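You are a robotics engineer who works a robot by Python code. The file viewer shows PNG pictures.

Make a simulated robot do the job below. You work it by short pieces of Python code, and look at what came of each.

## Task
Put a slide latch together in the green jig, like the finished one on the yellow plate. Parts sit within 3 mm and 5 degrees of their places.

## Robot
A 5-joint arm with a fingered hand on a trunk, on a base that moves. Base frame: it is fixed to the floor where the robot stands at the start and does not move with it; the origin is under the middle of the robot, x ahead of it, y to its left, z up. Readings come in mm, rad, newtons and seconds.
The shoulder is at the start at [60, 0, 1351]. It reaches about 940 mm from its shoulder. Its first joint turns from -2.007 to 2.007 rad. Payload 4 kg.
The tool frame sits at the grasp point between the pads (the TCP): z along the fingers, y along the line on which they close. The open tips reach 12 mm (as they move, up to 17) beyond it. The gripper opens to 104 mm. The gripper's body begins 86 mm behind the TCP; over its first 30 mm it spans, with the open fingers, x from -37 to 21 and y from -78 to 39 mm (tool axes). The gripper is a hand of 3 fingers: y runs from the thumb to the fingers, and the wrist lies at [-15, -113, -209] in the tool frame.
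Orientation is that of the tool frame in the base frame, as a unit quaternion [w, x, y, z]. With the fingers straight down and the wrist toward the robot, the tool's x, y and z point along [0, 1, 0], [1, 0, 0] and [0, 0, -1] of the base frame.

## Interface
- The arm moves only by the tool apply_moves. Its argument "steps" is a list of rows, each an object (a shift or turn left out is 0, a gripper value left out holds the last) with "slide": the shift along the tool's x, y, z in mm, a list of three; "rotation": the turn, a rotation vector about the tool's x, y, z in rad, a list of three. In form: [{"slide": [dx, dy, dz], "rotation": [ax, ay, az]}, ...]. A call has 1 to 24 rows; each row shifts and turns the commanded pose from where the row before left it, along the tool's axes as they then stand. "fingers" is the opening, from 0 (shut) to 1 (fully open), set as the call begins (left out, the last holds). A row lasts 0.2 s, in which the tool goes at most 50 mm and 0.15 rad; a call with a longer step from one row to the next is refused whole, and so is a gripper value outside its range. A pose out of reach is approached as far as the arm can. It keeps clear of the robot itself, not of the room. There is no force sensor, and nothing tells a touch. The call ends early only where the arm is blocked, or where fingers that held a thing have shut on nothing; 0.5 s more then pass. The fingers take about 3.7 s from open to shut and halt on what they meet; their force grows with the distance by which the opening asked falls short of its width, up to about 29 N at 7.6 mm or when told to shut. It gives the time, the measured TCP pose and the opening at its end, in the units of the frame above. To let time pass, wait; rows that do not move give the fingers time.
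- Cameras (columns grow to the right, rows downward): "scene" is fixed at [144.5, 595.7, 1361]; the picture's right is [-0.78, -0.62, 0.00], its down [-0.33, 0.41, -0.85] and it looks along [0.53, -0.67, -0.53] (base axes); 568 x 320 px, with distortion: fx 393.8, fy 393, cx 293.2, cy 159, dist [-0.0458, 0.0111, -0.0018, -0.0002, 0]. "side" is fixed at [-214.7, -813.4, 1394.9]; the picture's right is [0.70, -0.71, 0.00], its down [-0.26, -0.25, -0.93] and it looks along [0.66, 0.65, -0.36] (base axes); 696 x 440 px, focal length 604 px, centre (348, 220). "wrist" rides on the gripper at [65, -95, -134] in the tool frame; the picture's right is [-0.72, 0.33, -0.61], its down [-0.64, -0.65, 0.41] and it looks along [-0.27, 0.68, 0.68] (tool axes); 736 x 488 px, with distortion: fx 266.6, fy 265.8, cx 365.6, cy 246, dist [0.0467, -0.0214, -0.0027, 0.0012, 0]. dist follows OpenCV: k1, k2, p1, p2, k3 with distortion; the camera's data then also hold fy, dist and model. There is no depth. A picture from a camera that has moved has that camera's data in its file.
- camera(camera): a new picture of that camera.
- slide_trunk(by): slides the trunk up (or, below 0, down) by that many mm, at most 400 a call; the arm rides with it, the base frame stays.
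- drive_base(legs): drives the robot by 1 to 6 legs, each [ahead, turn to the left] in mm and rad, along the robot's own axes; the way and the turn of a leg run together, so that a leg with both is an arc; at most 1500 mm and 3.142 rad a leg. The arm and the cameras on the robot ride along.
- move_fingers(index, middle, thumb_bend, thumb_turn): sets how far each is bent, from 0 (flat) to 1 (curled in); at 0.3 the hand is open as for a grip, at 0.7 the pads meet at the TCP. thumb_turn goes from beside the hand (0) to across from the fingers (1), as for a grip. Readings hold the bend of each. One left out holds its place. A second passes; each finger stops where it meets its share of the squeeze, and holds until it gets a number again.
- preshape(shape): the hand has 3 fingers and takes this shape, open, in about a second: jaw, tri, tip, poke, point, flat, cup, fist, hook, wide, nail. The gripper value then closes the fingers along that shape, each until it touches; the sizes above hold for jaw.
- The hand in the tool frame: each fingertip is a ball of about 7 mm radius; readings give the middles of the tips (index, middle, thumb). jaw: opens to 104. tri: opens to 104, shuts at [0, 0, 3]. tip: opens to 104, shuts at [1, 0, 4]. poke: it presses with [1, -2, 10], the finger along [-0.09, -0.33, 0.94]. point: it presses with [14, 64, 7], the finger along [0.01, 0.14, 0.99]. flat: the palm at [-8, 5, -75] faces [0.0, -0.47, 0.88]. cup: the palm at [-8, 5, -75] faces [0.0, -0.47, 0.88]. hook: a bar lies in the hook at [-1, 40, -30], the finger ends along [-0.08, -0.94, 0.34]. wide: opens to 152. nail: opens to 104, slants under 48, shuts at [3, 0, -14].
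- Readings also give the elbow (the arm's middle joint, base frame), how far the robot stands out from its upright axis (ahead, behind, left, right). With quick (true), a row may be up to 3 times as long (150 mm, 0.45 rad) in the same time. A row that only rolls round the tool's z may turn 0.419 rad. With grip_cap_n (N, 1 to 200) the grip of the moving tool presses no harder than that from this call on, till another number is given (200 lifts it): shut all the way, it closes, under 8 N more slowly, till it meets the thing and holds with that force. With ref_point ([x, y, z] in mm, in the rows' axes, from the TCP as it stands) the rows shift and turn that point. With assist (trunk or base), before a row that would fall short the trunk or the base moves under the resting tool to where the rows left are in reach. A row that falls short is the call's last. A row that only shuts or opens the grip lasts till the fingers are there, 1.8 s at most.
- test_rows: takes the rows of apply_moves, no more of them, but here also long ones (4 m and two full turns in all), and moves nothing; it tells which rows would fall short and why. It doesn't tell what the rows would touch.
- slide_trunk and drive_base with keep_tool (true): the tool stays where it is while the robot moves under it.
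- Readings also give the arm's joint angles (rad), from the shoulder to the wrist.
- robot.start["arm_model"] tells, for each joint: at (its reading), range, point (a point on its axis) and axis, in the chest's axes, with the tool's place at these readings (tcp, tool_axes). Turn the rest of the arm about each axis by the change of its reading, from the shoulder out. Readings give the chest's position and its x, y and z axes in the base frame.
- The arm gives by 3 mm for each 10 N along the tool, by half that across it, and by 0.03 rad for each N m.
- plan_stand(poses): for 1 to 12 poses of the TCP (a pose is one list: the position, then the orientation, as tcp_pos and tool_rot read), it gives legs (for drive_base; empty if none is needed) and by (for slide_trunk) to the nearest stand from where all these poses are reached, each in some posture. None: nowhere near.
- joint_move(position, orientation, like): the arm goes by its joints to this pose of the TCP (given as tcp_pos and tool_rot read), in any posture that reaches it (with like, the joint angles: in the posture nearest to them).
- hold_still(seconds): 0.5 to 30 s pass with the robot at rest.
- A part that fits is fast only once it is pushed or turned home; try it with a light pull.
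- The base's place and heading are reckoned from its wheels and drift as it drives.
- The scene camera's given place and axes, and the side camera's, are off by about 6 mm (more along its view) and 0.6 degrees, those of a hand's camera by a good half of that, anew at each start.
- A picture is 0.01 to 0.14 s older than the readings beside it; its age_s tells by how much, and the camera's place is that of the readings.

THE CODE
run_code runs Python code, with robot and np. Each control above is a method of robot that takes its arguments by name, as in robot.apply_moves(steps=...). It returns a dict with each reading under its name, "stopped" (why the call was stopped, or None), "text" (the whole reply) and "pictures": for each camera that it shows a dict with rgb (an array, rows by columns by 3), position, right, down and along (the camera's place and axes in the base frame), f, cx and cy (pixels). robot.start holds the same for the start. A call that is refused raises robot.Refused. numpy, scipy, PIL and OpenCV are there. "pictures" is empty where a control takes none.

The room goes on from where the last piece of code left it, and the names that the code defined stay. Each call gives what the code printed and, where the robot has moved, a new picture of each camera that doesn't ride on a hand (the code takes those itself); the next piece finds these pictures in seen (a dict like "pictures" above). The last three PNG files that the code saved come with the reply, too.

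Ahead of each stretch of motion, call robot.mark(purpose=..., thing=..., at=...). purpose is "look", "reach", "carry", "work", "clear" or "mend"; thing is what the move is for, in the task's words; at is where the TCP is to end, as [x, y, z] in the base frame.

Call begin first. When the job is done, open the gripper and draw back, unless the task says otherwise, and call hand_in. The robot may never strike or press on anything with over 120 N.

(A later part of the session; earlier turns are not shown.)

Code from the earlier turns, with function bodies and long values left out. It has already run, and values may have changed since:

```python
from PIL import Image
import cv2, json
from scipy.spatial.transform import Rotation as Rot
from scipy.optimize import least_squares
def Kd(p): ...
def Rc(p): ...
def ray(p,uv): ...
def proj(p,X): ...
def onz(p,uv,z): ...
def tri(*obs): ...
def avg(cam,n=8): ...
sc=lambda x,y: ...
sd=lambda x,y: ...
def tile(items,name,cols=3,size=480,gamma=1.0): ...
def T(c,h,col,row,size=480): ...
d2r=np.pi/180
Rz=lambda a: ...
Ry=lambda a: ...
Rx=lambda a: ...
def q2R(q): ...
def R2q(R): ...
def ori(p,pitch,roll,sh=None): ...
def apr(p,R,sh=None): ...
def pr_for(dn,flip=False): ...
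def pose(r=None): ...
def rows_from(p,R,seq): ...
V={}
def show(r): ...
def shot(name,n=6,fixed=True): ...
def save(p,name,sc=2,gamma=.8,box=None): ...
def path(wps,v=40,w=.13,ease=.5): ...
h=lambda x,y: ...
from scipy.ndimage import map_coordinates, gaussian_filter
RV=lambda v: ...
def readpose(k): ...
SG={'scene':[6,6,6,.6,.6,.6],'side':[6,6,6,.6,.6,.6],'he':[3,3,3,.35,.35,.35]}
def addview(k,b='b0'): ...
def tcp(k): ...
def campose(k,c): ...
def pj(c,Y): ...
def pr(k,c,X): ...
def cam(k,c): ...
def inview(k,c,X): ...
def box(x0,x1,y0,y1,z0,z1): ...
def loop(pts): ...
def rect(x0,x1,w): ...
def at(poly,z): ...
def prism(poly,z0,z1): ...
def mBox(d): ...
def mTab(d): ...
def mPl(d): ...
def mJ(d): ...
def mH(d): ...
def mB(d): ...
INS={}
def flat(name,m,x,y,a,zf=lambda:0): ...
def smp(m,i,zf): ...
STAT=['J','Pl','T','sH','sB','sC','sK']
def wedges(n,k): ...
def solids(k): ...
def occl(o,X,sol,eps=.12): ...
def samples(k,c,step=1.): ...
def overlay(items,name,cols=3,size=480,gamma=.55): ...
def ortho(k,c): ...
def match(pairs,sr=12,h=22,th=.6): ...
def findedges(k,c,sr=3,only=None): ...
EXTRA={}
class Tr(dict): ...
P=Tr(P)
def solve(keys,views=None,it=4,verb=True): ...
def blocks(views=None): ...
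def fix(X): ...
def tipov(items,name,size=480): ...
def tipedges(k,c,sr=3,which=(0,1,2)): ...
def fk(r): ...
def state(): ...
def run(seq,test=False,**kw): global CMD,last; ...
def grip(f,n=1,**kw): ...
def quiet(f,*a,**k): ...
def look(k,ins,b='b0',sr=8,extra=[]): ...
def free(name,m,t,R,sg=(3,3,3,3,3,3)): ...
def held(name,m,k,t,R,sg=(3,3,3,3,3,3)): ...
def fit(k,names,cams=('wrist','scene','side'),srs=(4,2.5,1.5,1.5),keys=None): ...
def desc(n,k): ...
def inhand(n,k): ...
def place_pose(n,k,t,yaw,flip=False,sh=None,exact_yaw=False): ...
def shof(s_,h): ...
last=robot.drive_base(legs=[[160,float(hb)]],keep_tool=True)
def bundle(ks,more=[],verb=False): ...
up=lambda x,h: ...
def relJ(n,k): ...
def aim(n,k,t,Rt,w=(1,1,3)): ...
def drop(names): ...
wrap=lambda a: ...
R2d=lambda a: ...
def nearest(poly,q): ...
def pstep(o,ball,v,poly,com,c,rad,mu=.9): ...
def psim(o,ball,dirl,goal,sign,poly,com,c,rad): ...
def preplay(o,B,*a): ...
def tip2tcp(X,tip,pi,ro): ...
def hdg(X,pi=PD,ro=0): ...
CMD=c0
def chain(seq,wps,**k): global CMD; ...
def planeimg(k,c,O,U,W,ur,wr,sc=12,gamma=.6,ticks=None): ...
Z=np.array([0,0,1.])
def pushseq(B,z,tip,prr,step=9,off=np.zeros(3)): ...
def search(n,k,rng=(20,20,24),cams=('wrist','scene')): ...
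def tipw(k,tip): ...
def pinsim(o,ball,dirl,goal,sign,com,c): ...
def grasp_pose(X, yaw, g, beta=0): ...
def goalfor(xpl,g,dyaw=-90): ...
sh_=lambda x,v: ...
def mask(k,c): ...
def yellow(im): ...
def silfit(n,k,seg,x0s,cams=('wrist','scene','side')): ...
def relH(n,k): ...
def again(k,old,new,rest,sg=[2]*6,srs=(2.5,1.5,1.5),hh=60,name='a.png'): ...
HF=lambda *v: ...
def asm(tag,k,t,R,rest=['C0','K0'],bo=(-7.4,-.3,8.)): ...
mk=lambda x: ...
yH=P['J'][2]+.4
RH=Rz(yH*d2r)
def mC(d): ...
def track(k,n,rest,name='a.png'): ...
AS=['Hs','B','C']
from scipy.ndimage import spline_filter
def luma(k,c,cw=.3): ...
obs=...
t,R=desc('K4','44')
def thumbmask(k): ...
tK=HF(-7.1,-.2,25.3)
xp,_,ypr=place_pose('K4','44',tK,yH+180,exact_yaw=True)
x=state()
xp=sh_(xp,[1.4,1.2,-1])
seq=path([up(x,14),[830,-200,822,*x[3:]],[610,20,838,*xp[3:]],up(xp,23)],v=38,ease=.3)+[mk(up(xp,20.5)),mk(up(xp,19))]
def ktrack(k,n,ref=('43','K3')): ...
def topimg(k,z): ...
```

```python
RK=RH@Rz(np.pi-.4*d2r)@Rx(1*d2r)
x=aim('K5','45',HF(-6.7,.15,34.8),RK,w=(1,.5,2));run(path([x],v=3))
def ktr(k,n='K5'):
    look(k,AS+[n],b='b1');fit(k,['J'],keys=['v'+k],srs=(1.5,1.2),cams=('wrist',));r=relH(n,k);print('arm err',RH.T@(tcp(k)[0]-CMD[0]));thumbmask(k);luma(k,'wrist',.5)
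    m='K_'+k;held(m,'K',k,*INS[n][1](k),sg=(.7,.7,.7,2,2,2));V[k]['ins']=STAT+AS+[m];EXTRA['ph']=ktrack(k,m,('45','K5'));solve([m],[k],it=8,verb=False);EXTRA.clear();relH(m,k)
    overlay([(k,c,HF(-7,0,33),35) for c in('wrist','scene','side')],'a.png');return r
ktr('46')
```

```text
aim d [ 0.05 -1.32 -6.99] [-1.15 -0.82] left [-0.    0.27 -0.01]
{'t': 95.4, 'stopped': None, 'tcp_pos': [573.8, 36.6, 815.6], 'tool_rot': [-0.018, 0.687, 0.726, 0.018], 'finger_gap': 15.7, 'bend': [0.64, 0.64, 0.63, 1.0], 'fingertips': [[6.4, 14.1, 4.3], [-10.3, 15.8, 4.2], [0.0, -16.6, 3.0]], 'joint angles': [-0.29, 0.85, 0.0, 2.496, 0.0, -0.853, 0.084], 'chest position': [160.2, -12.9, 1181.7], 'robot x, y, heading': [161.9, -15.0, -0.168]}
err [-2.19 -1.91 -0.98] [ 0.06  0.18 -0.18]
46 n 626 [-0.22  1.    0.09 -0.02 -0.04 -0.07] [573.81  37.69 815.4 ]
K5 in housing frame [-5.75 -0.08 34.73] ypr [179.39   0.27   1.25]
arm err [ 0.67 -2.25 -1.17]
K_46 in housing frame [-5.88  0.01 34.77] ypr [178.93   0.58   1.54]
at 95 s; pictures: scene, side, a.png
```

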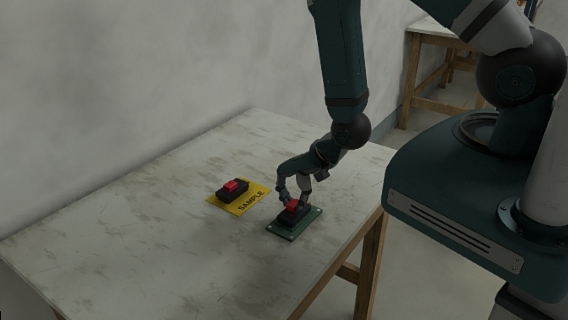

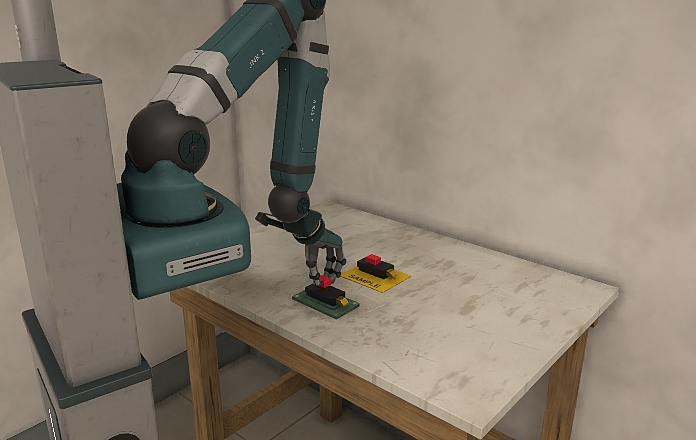

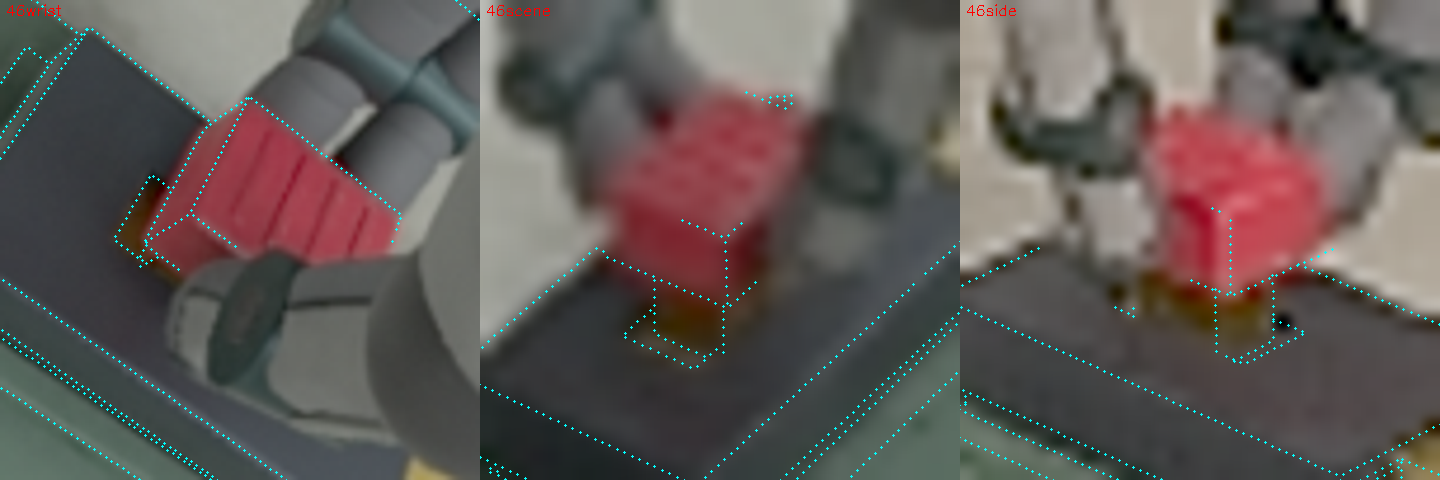

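```python
x=state();run([mk(sh_(x,RH@[-.8,.1,-1.0]))])
d_,a_=ktr('47')
if abs(d_[0]+6.7)<.45 and abs(d_[1])<.7:
    x=state();run([mk(up(x,v)) for v in(-1.5,-3,-4.5)]);ktr('48')
```

```text
{'t': 95.9, 'stopped': None, 'tcp_pos': [574.1, 37.9, 814.3], 'tool_rot': [-0.015, 0.685, 0.728, 0.018], 'finger_gap': 15.7, 'bend': [0.64, 0.64, 0.63, 1.0], 'fingertips': [[6.4, 14.1, 4.3], [-10.3, 15.8, 4.2], [0.0, -16.6, 3.0]], 'joint angles': [-0.291, 0.855, 0.0, 2.494, 0.0, -0.86, 0.077], 'chest position': [160.3, -13.0, 1181.7], 'robot x, y, heading': [161.9, -15.0, -0.168]}
err [-1.94 -1.41 -1.28] [-0.18 -0.08  0.01]
47 n 607 [-0.32 -0.36 -0.17 -0.02 -0.03  0.05] [574.    37.95 814.1 ]
K5 in housing frame [-5.92  0.18 33.43] ypr [179.85   0.53   1.05]
arm err [ 1.24 -2.14 -1.47]
K_47 in housing frame [-6.07  0.19 33.53] ypr [179.09   0.99   1.72]
at 96 s; pictures: scene, side, a.png
```

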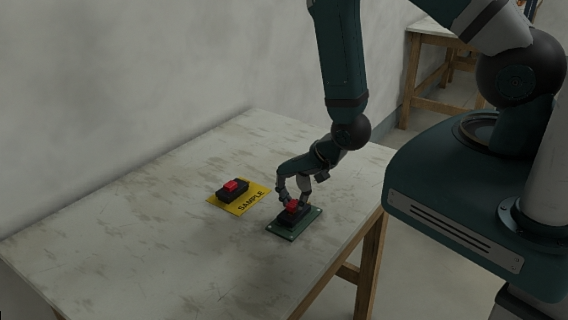

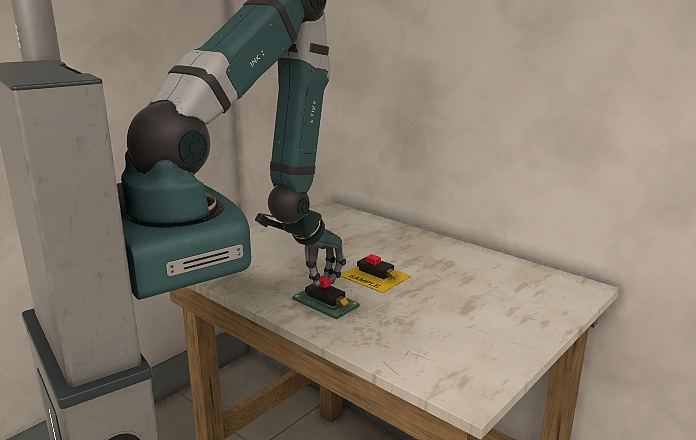

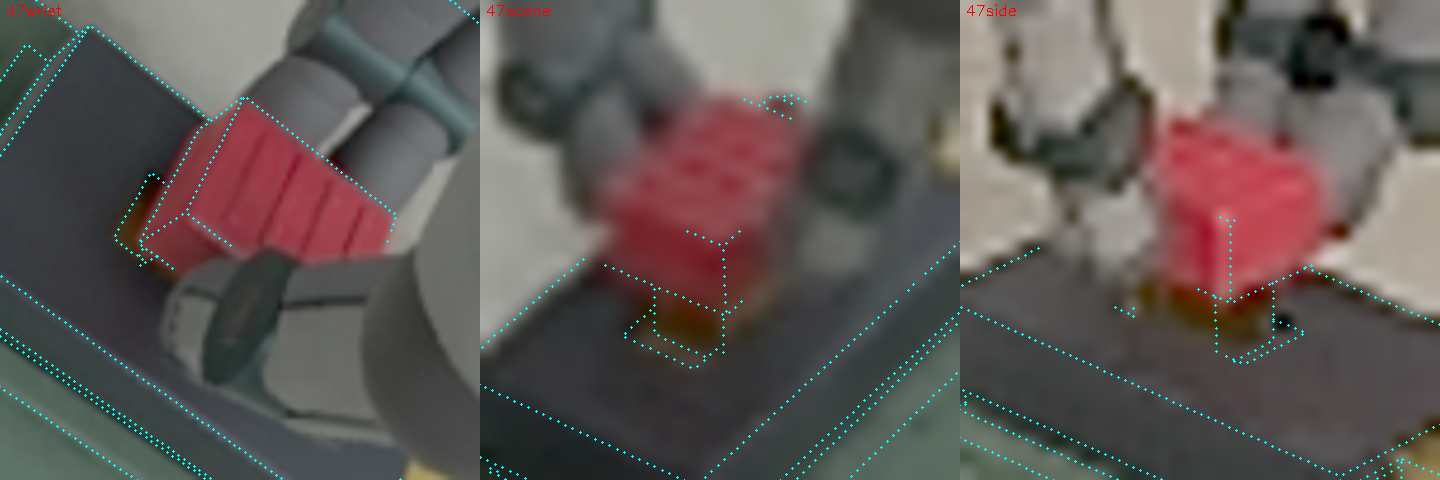

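```python
x=state();run([mk(sh_(x,RH@v)) for v in([-.7,0,0],[-.7,0,-1.2],[-.7,0,-2.8],[-.7,0,-4.5])]);ktr('48')
```

```text
{'t': 97.1, 'stopped': None, 'tcp_pos': [575.1, 39.8, 811.8], 'tool_rot': [-0.016, 0.685, 0.728, 0.019], 'finger_gap': 15.8, 'bend': [0.64, 0.65, 0.63, 1.0], 'fingertips': [[6.4, 14.1, 4.3], [-10.3, 15.8, 4.2], [0.0, -16.6, 3.0]], 'joint angles': [-0.295, 0.867, 0.0, 2.489, 0.0, -0.867, 0.08], 'chest position': [160.2, -13.0, 1181.7], 'robot x, y, heading': [161.9, -15.0, -0.168]}
err [-0.89 -0.21  0.72] [-0.01 -0.07 -0.1 ]
48 n 605 [-0.31 -0.41 -0.55 -0.01  0.    0.02] [573.92  39.44 811.21]
K5 in housing frame [-7.46  0.19 30.54] ypr [179.84   0.36   1.05]
arm err [ 0.44 -2.13  0.14]
K_48 in housing frame [-7.59 -0.04 31.05] ypr [179.15   2.11   1.37]
at 97 s; pictures: scene, side, a.png
```

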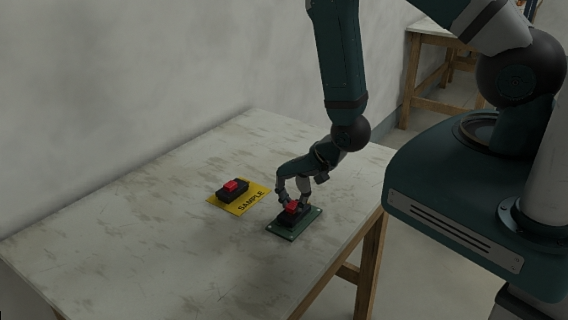

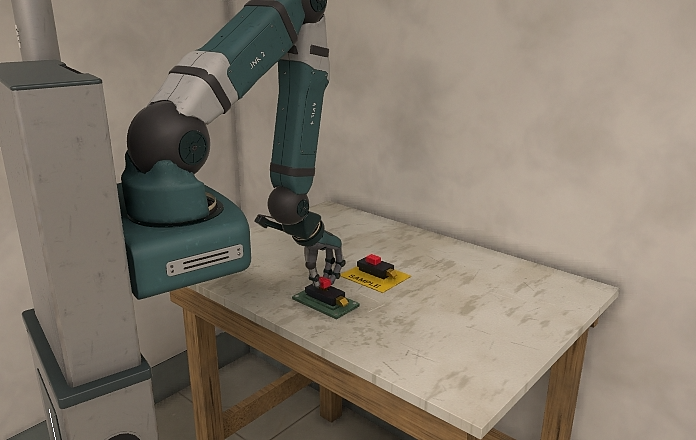

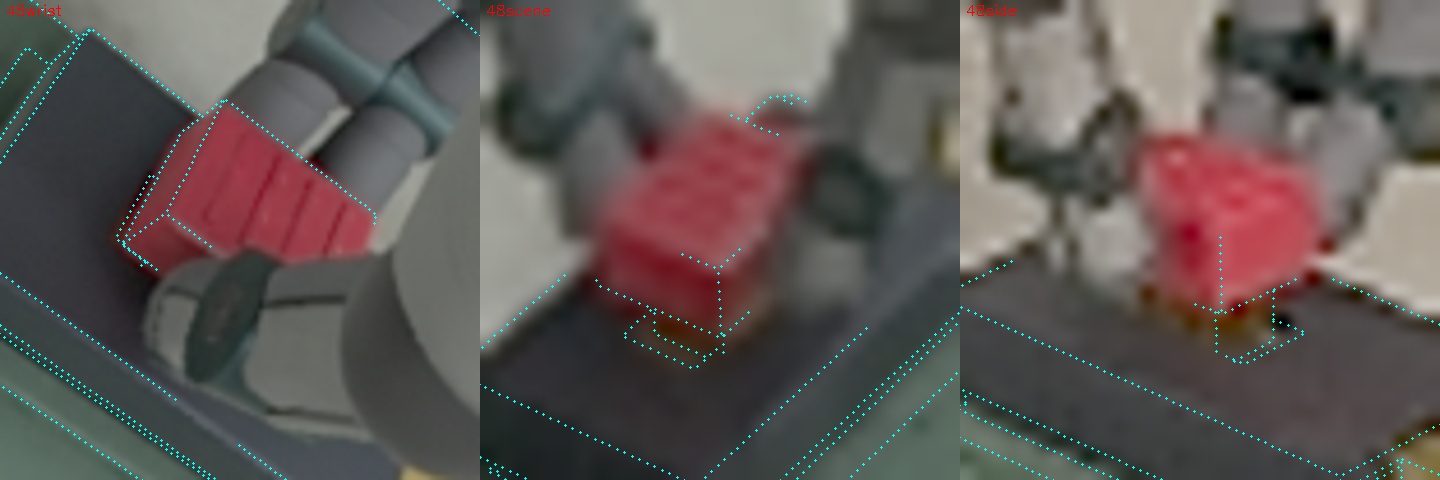

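```python
x=state();run([mk(sh_(x,RH@v)) for v in([.7,0,1.6],[1.1,0,1.6],[1.1,0,.4],[1.1,0,-.8])]);ktr('49')
def nose(ks):
    Image.fromarray(np.hstack([planeimg(k,'wrist',HF(0,-8,0),RH[:,0],Z,(36,66),(0,26),sc=12,gamma=.55,ticks=[8]) for k in ks])).save('b.png')
nose(['46','47','48','49'])
```

```text
{'t': 98.2, 'stopped': None, 'tcp_pos': [574.7, 38.2, 810.3], 'tool_rot': [-0.015, 0.685, 0.728, 0.018], 'finger_gap': 15.8, 'bend': [0.64, 0.65, 0.63, 1.0], 'fingertips': [[6.4, 14.1, 4.3], [-10.3, 15.8, 4.2], [1.5, -16.5, 3.2]], 'joint angles': [-0.291, 0.864, 0.0, 2.491, 0.0, -0.867, 0.079], 'chest position': [160.1, -12.9, 1181.7], 'robot x, y, heading': [161.9, -15.0, -0.168]}
err [-1.37 -0.71  0.02] [-0.18 -0.08  0.08]
49 n 600 [-0.84 -0.27  0.91  0.03  0.01 -0.04] [573.62  38.18 811.88]
K5 in housing frame [-6.21 -0.19 31.21] ypr [179.75   0.45   1.06]
arm err [ 0.57 -2.51  1.62]
K_49 in housing frame [-6.23 -0.12 31.28] ypr [178.57   1.48   2.11]
at 98 s; pictures: scene, side, a.png, b.png
```

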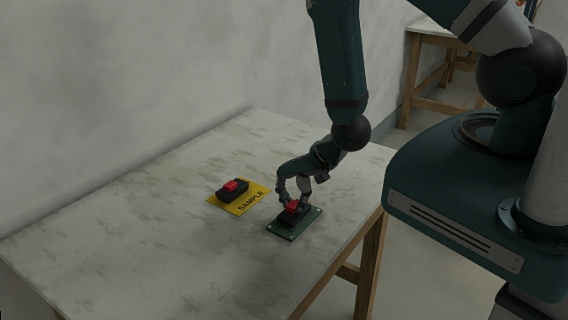

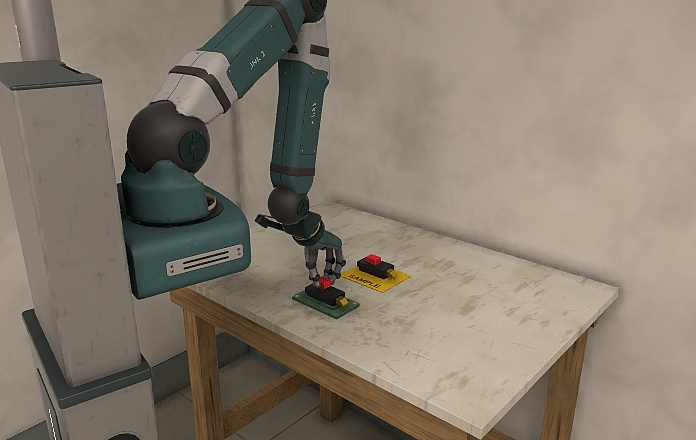

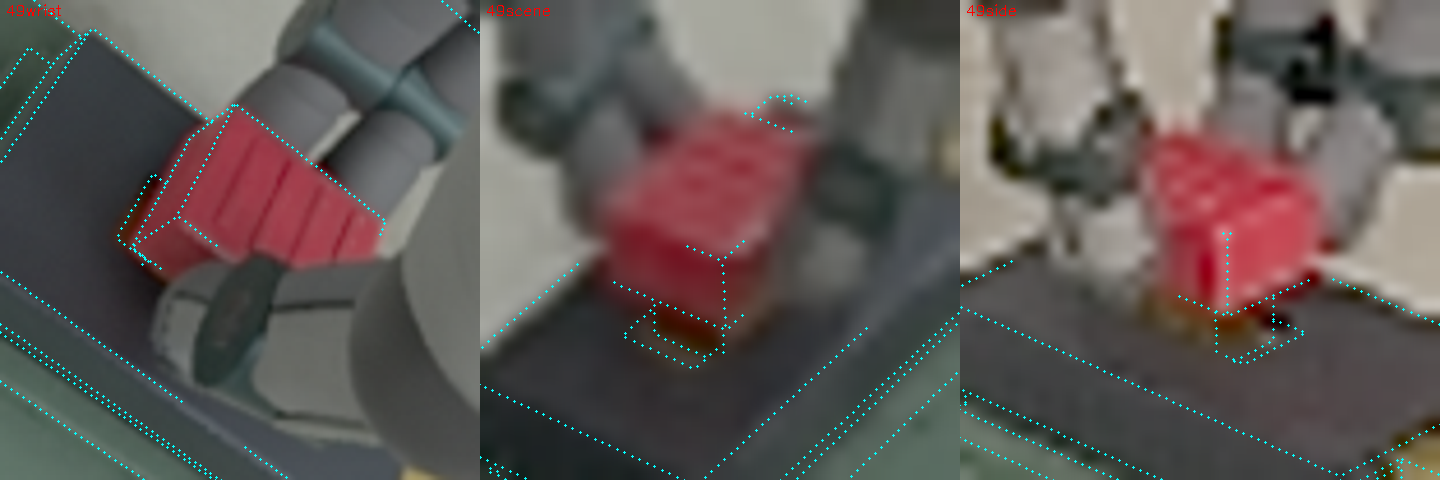

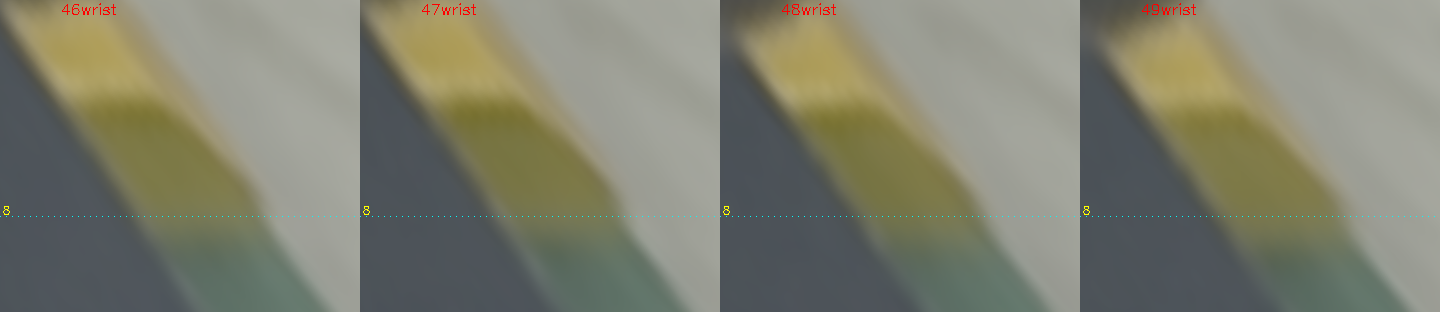

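```python
def shift(a,b,box):
    x0,y0,x1,y1=box;f=lambda p:np.log(p['rgb']@[.299,.587,.114]+8);A,Bm=gaussian_filter(f(a),.6),gaussian_filter(f(b),.6);yy,xx=np.mgrid[y0:y1,x0:x1]
    r=least_squares(lambda q:(map_coordinates(Bm[y0-8:y1+8,x0-8:x1+8],[yy-y0+8+q[1],xx-x0+8+q[0]],order=3)*q[2]+q[3]-A[y0:y1,x0:x1]).ravel(),[0.01,0.01,1,0]);return r.x[:2]
t,R=INS['K5'][1]('47')
for nm,pt,hh in(('rear top',(9,0,12.3),7),('front top',(-8,-4,12.3),7),('rear far corner',(14.5,-10.7,12.3),5),('front far corner',(-14.5,-10.7,12.3),5),('rear near top',(14.5,10.7,12.3),5)):
    u,v=pr('47','wrist',t+R@pt).round().astype(int);print(nm,[shift(V['47']['wrist'],V[k]['wrist'],(u-hh,v-hh,u+hh,v+hh)) for k in('46','48','49')],'1mm up=',pr('47','wrist',t+R@pt+Z)-pr('47','wrist',t+R@pt))
for nm,X,hh in(('knob',t+[0,0,6],5),('nose',HF(50,0,14),6),('cover rear',HF(-38,-18,18),5)):
    u,v=pr('47','side',X).round().astype(int);print(nm,[shift(V['47']['side'],V[k]['side'],(u-hh,v-hh,u+hh,v+hh)) for k in('46','48','49')],pr('47','side',X+Z)-pr('47','side',X),pr('47','side',X+RH[:,0])-pr('47','side',X))
tile([(V[k]['wrist'],(352,304),32) for k in('47','48','49')]+[(V[k][c],tuple(pr(k,c,HF(-7,0,30)).round().astype(int)),12) for c in('side','scene') for k in('47','48','49')],'a.png',gamma=.45)
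```

```text
rear top [array([-0.17,  0.41]), array([-0.63,  0.37]), array([-0.38,  0.5 ])] 1mm up= [ 0.87 -0.51]
front top [array([-0.  ,  0.02]), array([0.05, 0.08]), array([ 0.13, -0.17])] 1mm up= [ 0.92 -0.45]
rear far corner [array([-0.05,  0.04]), array([ 0.31, -0.32]), array([ 0.33, -0.36])] 1mm up= [ 0.83 -0.56]
front far corner [array([ 0.03, -0.11]), array([ 0.38, -0.43]), array([-0.01,  0.2 ])] 1mm up= [ 0.93 -0.44]
rear near top [array([ 0.1 , -0.02]), array([0.02, 0.63]), array([-0.12, -0.03])] 1mm up= [ 0.86 -0.5 ]
knob [array([-0.06, -0.44]), array([-0.47,  0.95]), array([-0.21,  1.14])] [-0.01 -0.42] [0.35 0.14]
nose [array([0.  , 0.01]), array([-0.15, -0.01]), array([-0.18,  0.03])] [ 0.   -0.43] [0.36 0.15]
cover rear [array([-0.,  0.]), array([-0.07, -0.02]), array([-0.13,  0.03])] [-0.01 -0.42] [0.33 0.14]
at 98 s; pictures: a.png
```

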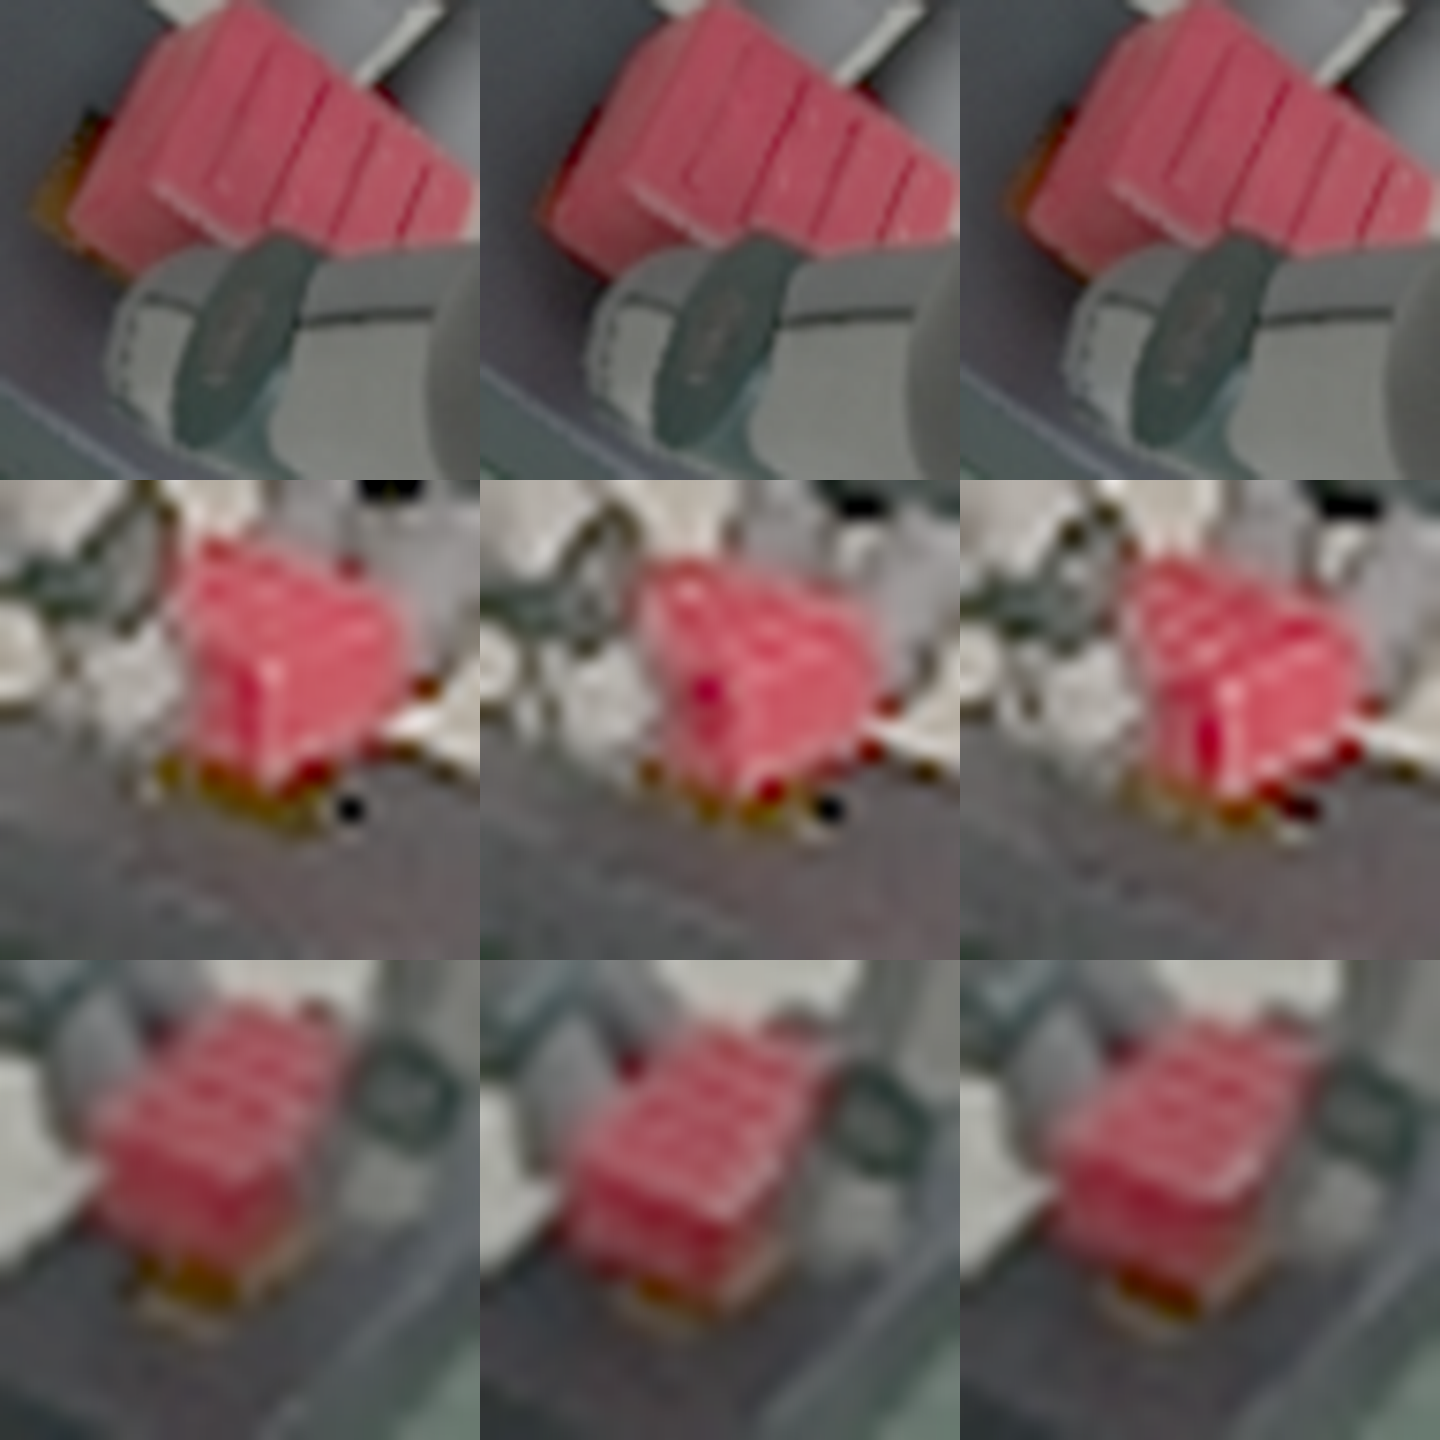

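```python
def move3(k0,ks,X,hh={'side':5,'scene':5},Xs=None):
    A=[];b=[]
    for c in('side','scene'):
        Y=X if (c=='side' or Xs is None) else Xs;u,v=pr(k0,c,Y).round().astype(int);h=hh[c]
        A.append(np.array([pr(k0,c,Y+RH[:,i])-pr(k0,c,Y) for i in range(3)]).T);b.append(np.array([shift(V[k0][c],V[k][c],(u-h,v-h,u+h,v+h)) for k in ks]).T)
    return np.linalg.lstsq(np.vstack(A),np.vstack(b),rcond=None)[0].T
print('cover rear',move3('47',['46','48','49'],HF(-38,-18,18),Xs=HF(-40,19,16)))
print('nose',move3('47',['46','48','49'],HF(50,0,14),{'side':6,'scene':3},HF(54,-3,14)))
print('knob',move3('47',['46','48','49'],t+[0,0,6]))
def rect_(k,O,U,W,ur,wr):return {'rgb':planeimg(k,'wrist',O,U,W,ur,wr,sc=4,gamma=1).astype(float)}
for nm,O in(('cover rear far corner',HF(-40.7,22,22)),('cover rear near corner',HF(-40.7,-20,9)),('nose tip',HF(58,-8,10)),('screw',HF(-57,29,0))):
    I=[rect_(k,O,RH[:,0],RH[:,1],(-14,14),(-14,14)) for k in('47','46','48','49')];print(nm,[shift(I[0],J,(34,34,78,78))/4*[1,-1] for J in I[1:]])
```

```text
cover rear [[ 0.03 -0.02  0.02]
 [-0.02 -0.17  0.13]
 [ 0.05 -0.35  0.17]]
nose [[ 0.   -0.04 -0.05]
 [-0.23 -0.34 -0.05]
 [ 0.2  -0.89  0.3 ]]
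knob [[ 0.42 -0.48  1.49]
 [-1.55 -0.07 -2.98]
 [-0.07 -0.46 -2.39]]
cover rear far corner [array([-0.  ,  0.06]), array([-0.33, -0.3 ]), array([-0.2 , -0.48])]
cover rear near corner [array([0.06, 0.08]), array([ 0.02, -0.1 ]), array([ 0.01, -0.12])]
nose tip [array([ 0.01, -0.07]), array([-0.17, -0.34]), array([-0.16, -0.45])]
screw [array([ 0.01, -0.06]), array([ 0.04, -0.03]), array([ 0.07, -0.04])]
at 98 s; pictures: none, as the robot has not moved
```

```python
robot.mark(purpose='work',thing='red knob',at=[574.8,38.4,805.5])
x=state();run([mk(sh_(x,RH@v)) for v in([-.2,.8,0],[-.2,1.2,-1],[-.2,1.2,-2.5],[-.2,1.2,-4])]);ktr('50')
```

```text
{'t': 99.3, 'stopped': None, 'tcp_pos': [575.8, 39.4, 806.3], 'tool_rot': [-0.015, 0.685, 0.728, 0.018], 'finger_gap': 15.8, 'bend': [0.65, 0.65, 0.63, 1.0], 'fingertips': [[6.4, 14.1, 4.3], [-11.4, 14.4, 3.9], [1.5, -16.5, 3.2]], 'joint angles': [-0.291, 0.885, 0.0, 2.473, 0.0, -0.867, 0.079], 'chest position': [159.9, -12.9, 1181.7], 'robot x, y, heading': [161.9, -15.0, -0.168]}
err [-1.45  0.2   0.02] [-0.18 -0.08  0.05]
50 n 523 [-0.21 -0.54 -0.24  0.02  0.07 -0.01] [576.11  38.55 806.01]
K5 in housing frame [-6.37  2.26 25.35] ypr [179.77   0.46   1.16]
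arm err [ 0.61 -1.24 -0.25]
K_50 in housing frame [-6.46  2.27 25.33] ypr [178.99   0.79   2.22]
at 99 s; pictures: scene, side, a.png
```

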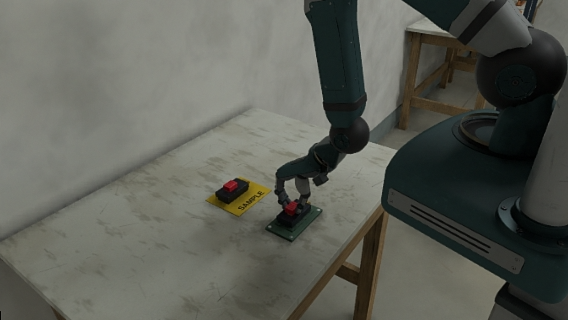

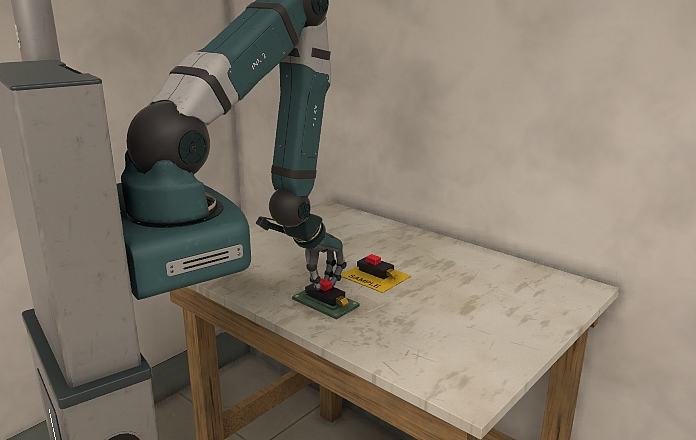

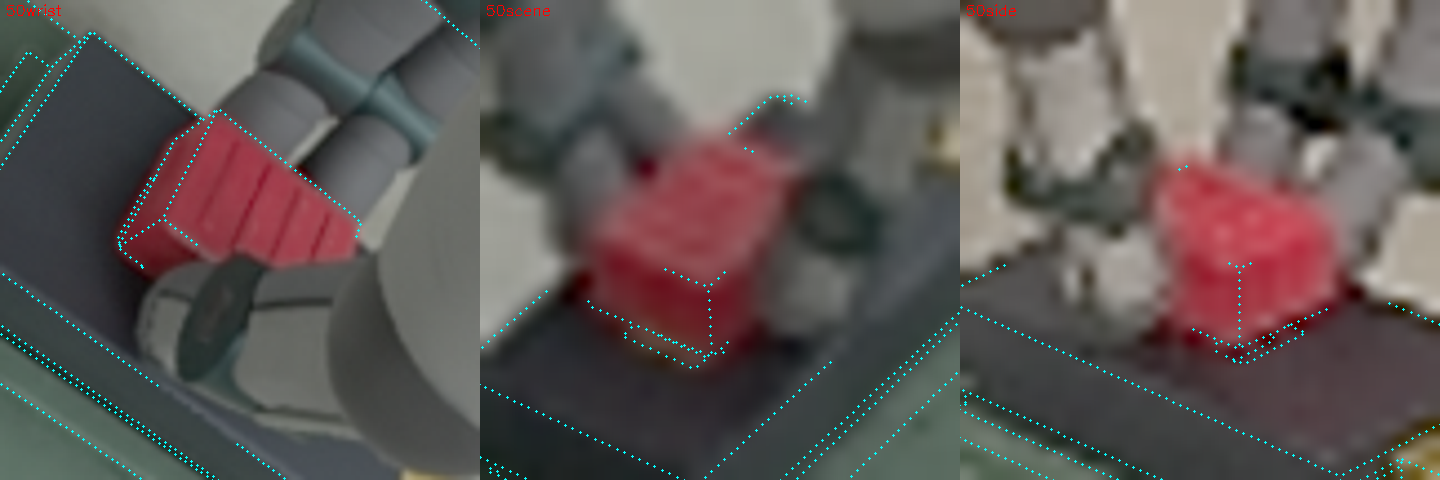

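```python
x=state();run([mk(sh_(x,RH@v)) for v in([0,-.6,-1.5],[0,-1,-3.5],[0,-1.2,-6],[0,-1.4,-8.5],[0,-1.4,-8.5])],grip_cap_n=24);ktr('51')
print('cover rear',move3('47',['50','51'],HF(-38,-18,18),Xs=HF(-40,19,16)))
print('nose',move3('47',['50','51'],HF(50,0,14),{'side':6,'scene':3},HF(54,-3,14)))
```

```text
{'t': 100.5, 'stopped': None, 'tcp_pos': [575.0, 38.0, 804.0], 'tool_rot': [-0.016, 0.685, 0.728, 0.019], 'finger_gap': 15.2, 'bend': [0.66, 0.65, 0.63, 1.0], 'fingertips': [[6.4, 12.8, 4.4], [-10.5, 13.8, 3.3], [1.5, -16.5, 3.2]], 'joint angles': [-0.291, 0.895, 0.0, 2.468, 0.0, -0.874, 0.079], 'chest position': [159.7, -13.1, 1182.8], 'robot x, y, heading': [161.9, -15.0, -0.168]}
err [-0.85 -1.1   6.22] [-0.01 -0.07  0.04]
51 n 536 [ 0.34 -0.51  0.09 -0.07 -0.03 -0.1 ] [575.82  37.97 803.8 ]
K5 in housing frame [-5.83  1.95 23.14] ypr [179.62   0.41   1.04]
arm err [ 1.16 -0.17  6.05]
K_51 in housing frame [-6.13  1.73 23.09] ypr [179.18   1.3    3.49]
cover rear [[-0.1   0.42  0.13]
 [-0.08  0.06 -0.11]]
nose [[-0.19  0.21  0.08]
 [-0.04 -0.51 -0.42]]
at 101 s; pictures: scene, side, a.png
```

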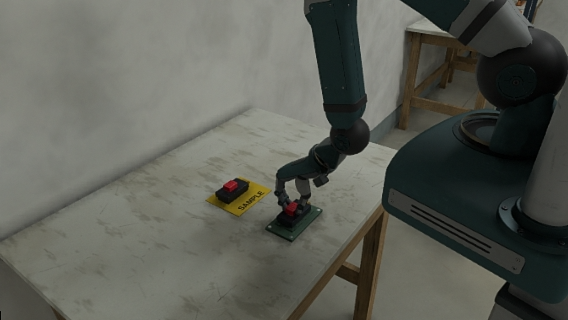

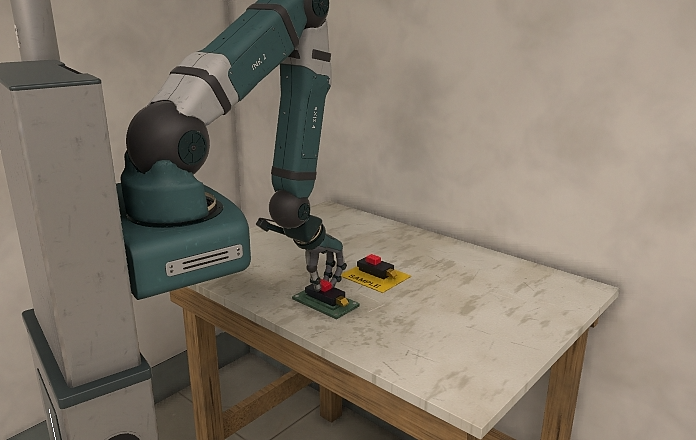

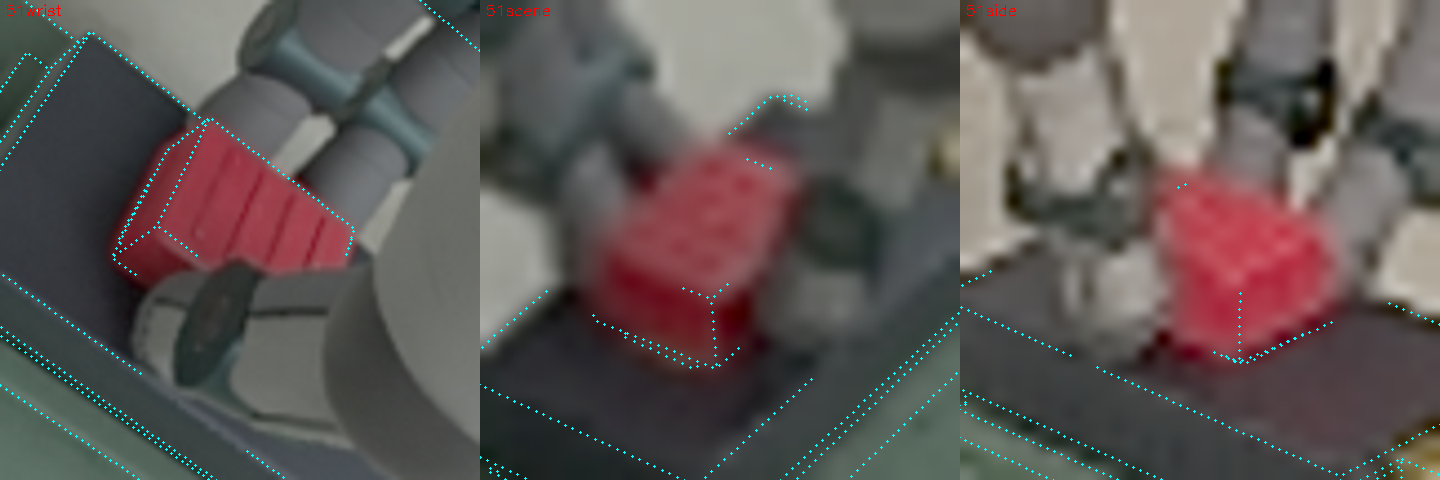

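```python
x=state();run([mk(sh_(x,RH@v)) for v in([0,.2,3.5],[0,.4,6.5],[0,.5,8.5],[0,.5,10.2])]);ktr('52')
print('cover rear',move3('47',['51','52'],HF(-38,-18,18),Xs=HF(-40,19,16)))
print('nose',move3('47',['51','52'],HF(50,0,14),{'side':6,'scene':3},HF(54,-3,14)))
tile([(V[k][c],tuple(pr('51',c,HF(0,0,20)).round().astype(int)),24 if c!='wrist' else 70) for k in('51','52') for c in('wrist','side','scene')],'b.png',gamma=.5)
```

```text
{'t': 101.6, 'stopped': None, 'tcp_pos': [576.0, 38.5, 807.8], 'tool_rot': [-0.015, 0.685, 0.728, 0.018], 'finger_gap': 14.7, 'bend': [0.65, 0.65, 0.63, 1.0], 'fingertips': [[4.5, 14.6, 5.0], [-11.0, 15.0, 4.1], [-0.4, -17.3, 2.7]], 'joint angles': [-0.293, 0.88, 0.0, 2.478, 0.0, -0.869, 0.079], 'chest position': [160.2, -14.1, 1182.7], 'robot x, y, heading': [161.9, -15.0, -0.168]}
err [-0.35 -0.63 -0.18] [-0.18 -0.08  0.05]
52 n 549 [-0.57  0.03 -0.09  0.03  0.05 -0.  ] [575.34  38.7  807.48]
K5 in housing frame [-6.59  1.52 26.81] ypr [179.78   0.42   1.12]
arm err [ 0.39 -1.08 -0.48]
K_52 in housing frame [-5.84  1.59 26.73] ypr [177.45  -0.39   5.08]
cover rear [[-0.08  0.06 -0.11]
 [-0.26 -0.05  3.  ]]
nose [[-0.04 -0.51 -0.42]
 [-0.27 -0.55  1.24]]
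at 102 s; pictures: scene, side, a.png, b.png
```

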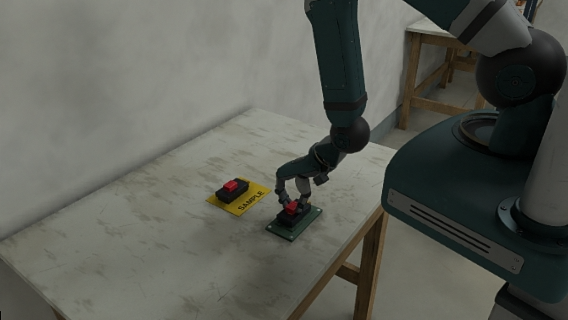

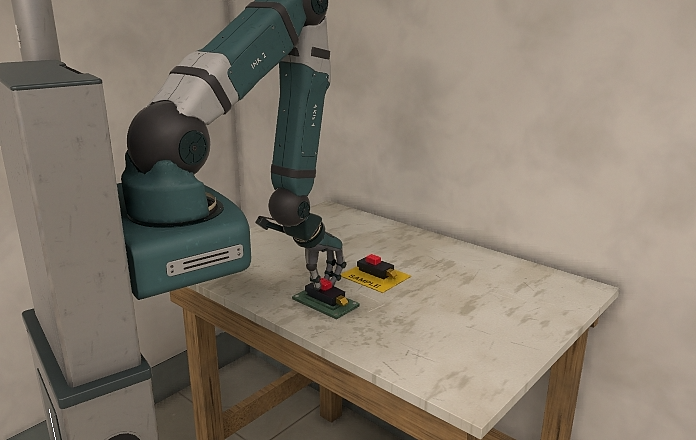

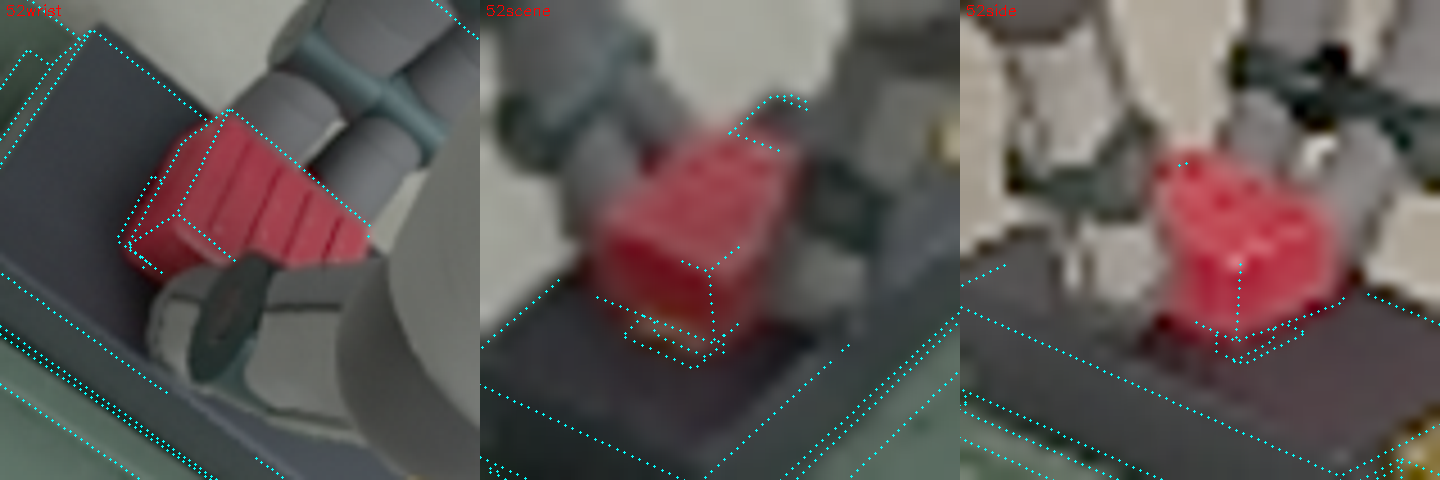

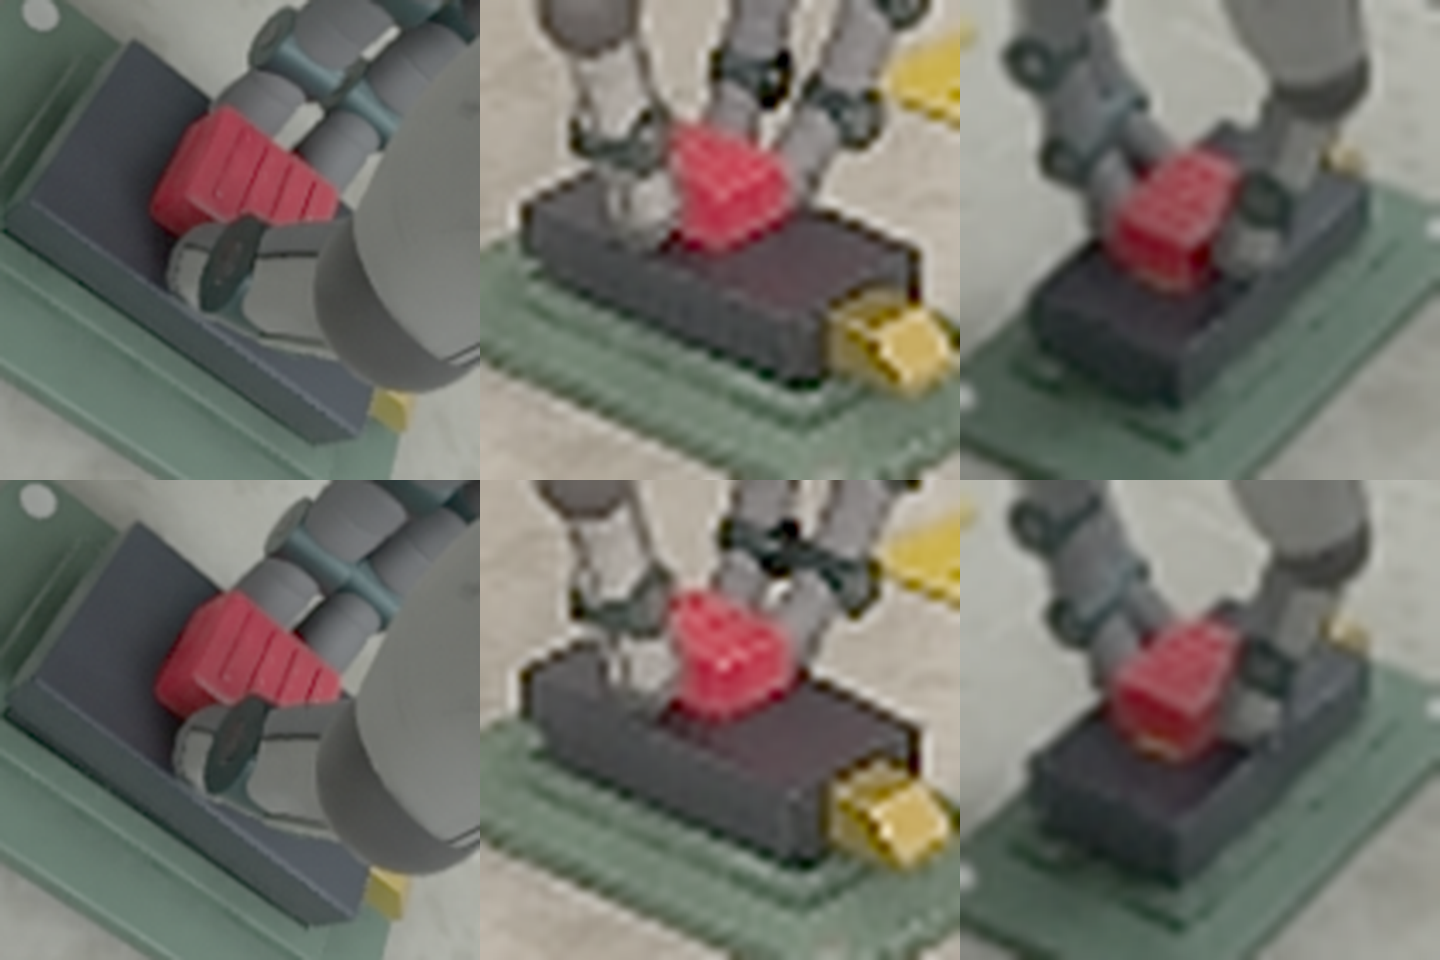

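```python
x=state();run([mk(up(x,v)) for v in(-2,-4.2)])
x=state();robot.mark(purpose='clear',thing='red knob',at=[590,-25,875])
seq=chain([mk(up(x,h)) for h in(.2,.4,.6,2)],[up(x,26),[590,-25,875,53*d2r,3*d2r]],v=24,ease=.4)
run(seq,test=True)
```

```text
{'t': 102.3, 'stopped': None, 'tcp_pos': [575.3, 39.1, 804.0], 'tool_rot': [-0.015, 0.685, 0.728, 0.018], 'finger_gap': 14.8, 'bend': [0.65, 0.65, 0.63, 1.0], 'fingertips': [[5.3, 12.6, 3.6], [-11.0, 15.0, 4.1], [-0.4, -17.3, 2.7]], 'joint angles': [-0.293, 0.894, 0.0, 2.471, 0.0, -0.876, 0.079], 'chest position': [159.7, -14.1, 1182.9], 'robot x, y, heading': [161.9, -15.0, -0.168]}
err [-1.05 -0.03  0.22] [-0.18 -0.08  0.05]
10 every row is in reach
fingertips at the last pose, as now bent (base frame): [[603.0, -22.0, 872.0], [602.0, -38.0, 871.0], [572.0, -24.0, 872.0]]
at 102 s; pictures: scene, side
```

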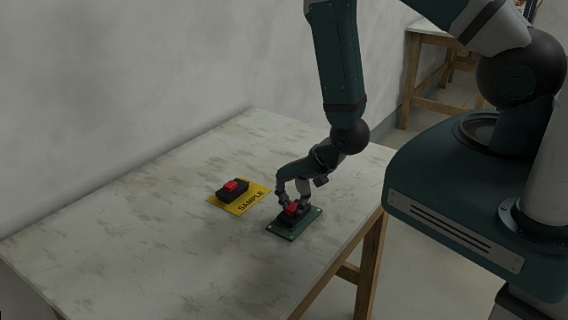

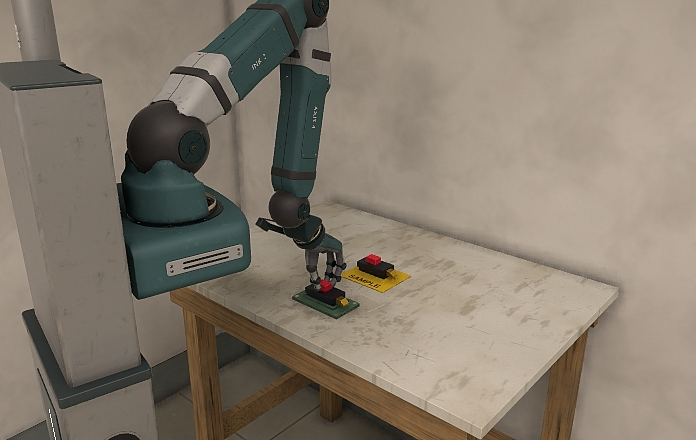

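```python
robot.mark(purpose='clear',thing='red knob',at=[610,-50,900])
seq=chain([mk(up(x,h)) for h in(.2,.4,.6,2)],[up(x,26),[610,-50,900,53*d2r,3*d2r]],v=28,ease=.4)
run(seq,fingers=.9)
free('K','K',HF(-6.6,.8,24),RH,sg=[2,2,2,2,2,3]);SG['C']=[2,2,2,1,1,2];AS=['Hs','B','C','K']
look('53',AS,b='b1')
for c in('wrist','scene','side'):luma('53',c,.6)
fit('53',['K','C','B','J'],keys=['v53','K','C','B'],srs=(2,1.5,1.2))
for n in('C','B','K'):relH(n,'53')
for n in('C','B','K'):
    free('z'+n,n,*INS['s'+n][1]('53'),sg=SG[n])
V['53']['ins']=['J','Pl','T','sH','zC','zB','zK']+AS;fit('53',['zC','zB','zK'],srs=(1.5,1.2));ts,Rs=INS['sH'][1]('53')
for n in('C','B','K'):t,R=INS['z'+n][1]('53');print('sample',n,Rs.T@(t-ts),Rot.from_matrix(Rs.T@R).as_euler('ZYX',degrees=True))
tile([(V['53'][c],tuple(pr('53',c,X).round().astype(int)),h) for X in(HF(5,0,15),ts+[0,-5,15]) for c,h in(('wrist',85 if X[0]<600 else 55),('side',32),('scene',30))],'a.png',gamma=.55)
overlay([('53',c,'C',65) for c in('wrist','side','scene')],'b.png')
```

```text
{'t': 106.0, 'stopped': None, 'tcp_pos': [609.5, -48.9, 902.8], 'tool_rot': [-0.011, 0.758, 0.652, 0.012], 'finger_gap': 90.8, 'bend': [0.34, 0.34, 0.36, 0.98], 'fingertips': [[6.3, 53.1, 3.8], [-11.1, 54.2, 4.6], [0.0, -54.9, 1.7]], 'joint angles': [-0.059, 0.515, 0.0, 2.515, 0.0, -0.536, 0.052], 'chest position': [160.0, -14.1, 1182.8], 'robot x, y, heading': [161.9, -15.0, -0.168]}
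err [-0.5  1.1  2.8] [0.06 0.01 0.05]
53 n 806 [-0.98 -0.27 -0.76 -0.04  0.   -0.05] [608.63 -49.29 902.02]
C in housing frame [-1.34  1.42  7.7 ] ypr [-0.76  0.06  3.21]
B in housing frame [-6.83 -0.93  8.03] ypr [0.24 0.01 0.01]
K in housing frame [-7.15  0.25 24.61] ypr [-0.17 -0.11 -1.17]
sample C [-1.82 -0.83 10.7 ] [0.2  0.02 0.83]
sample B [-8.48 -0.73  7.56] [-0.06 -0.01  0.01]
sample K [-7.66 -1.37 26.18] [-1.11 -1.21  0.44]
at 106 s; pictures: scene, side, a.png, b.png
```

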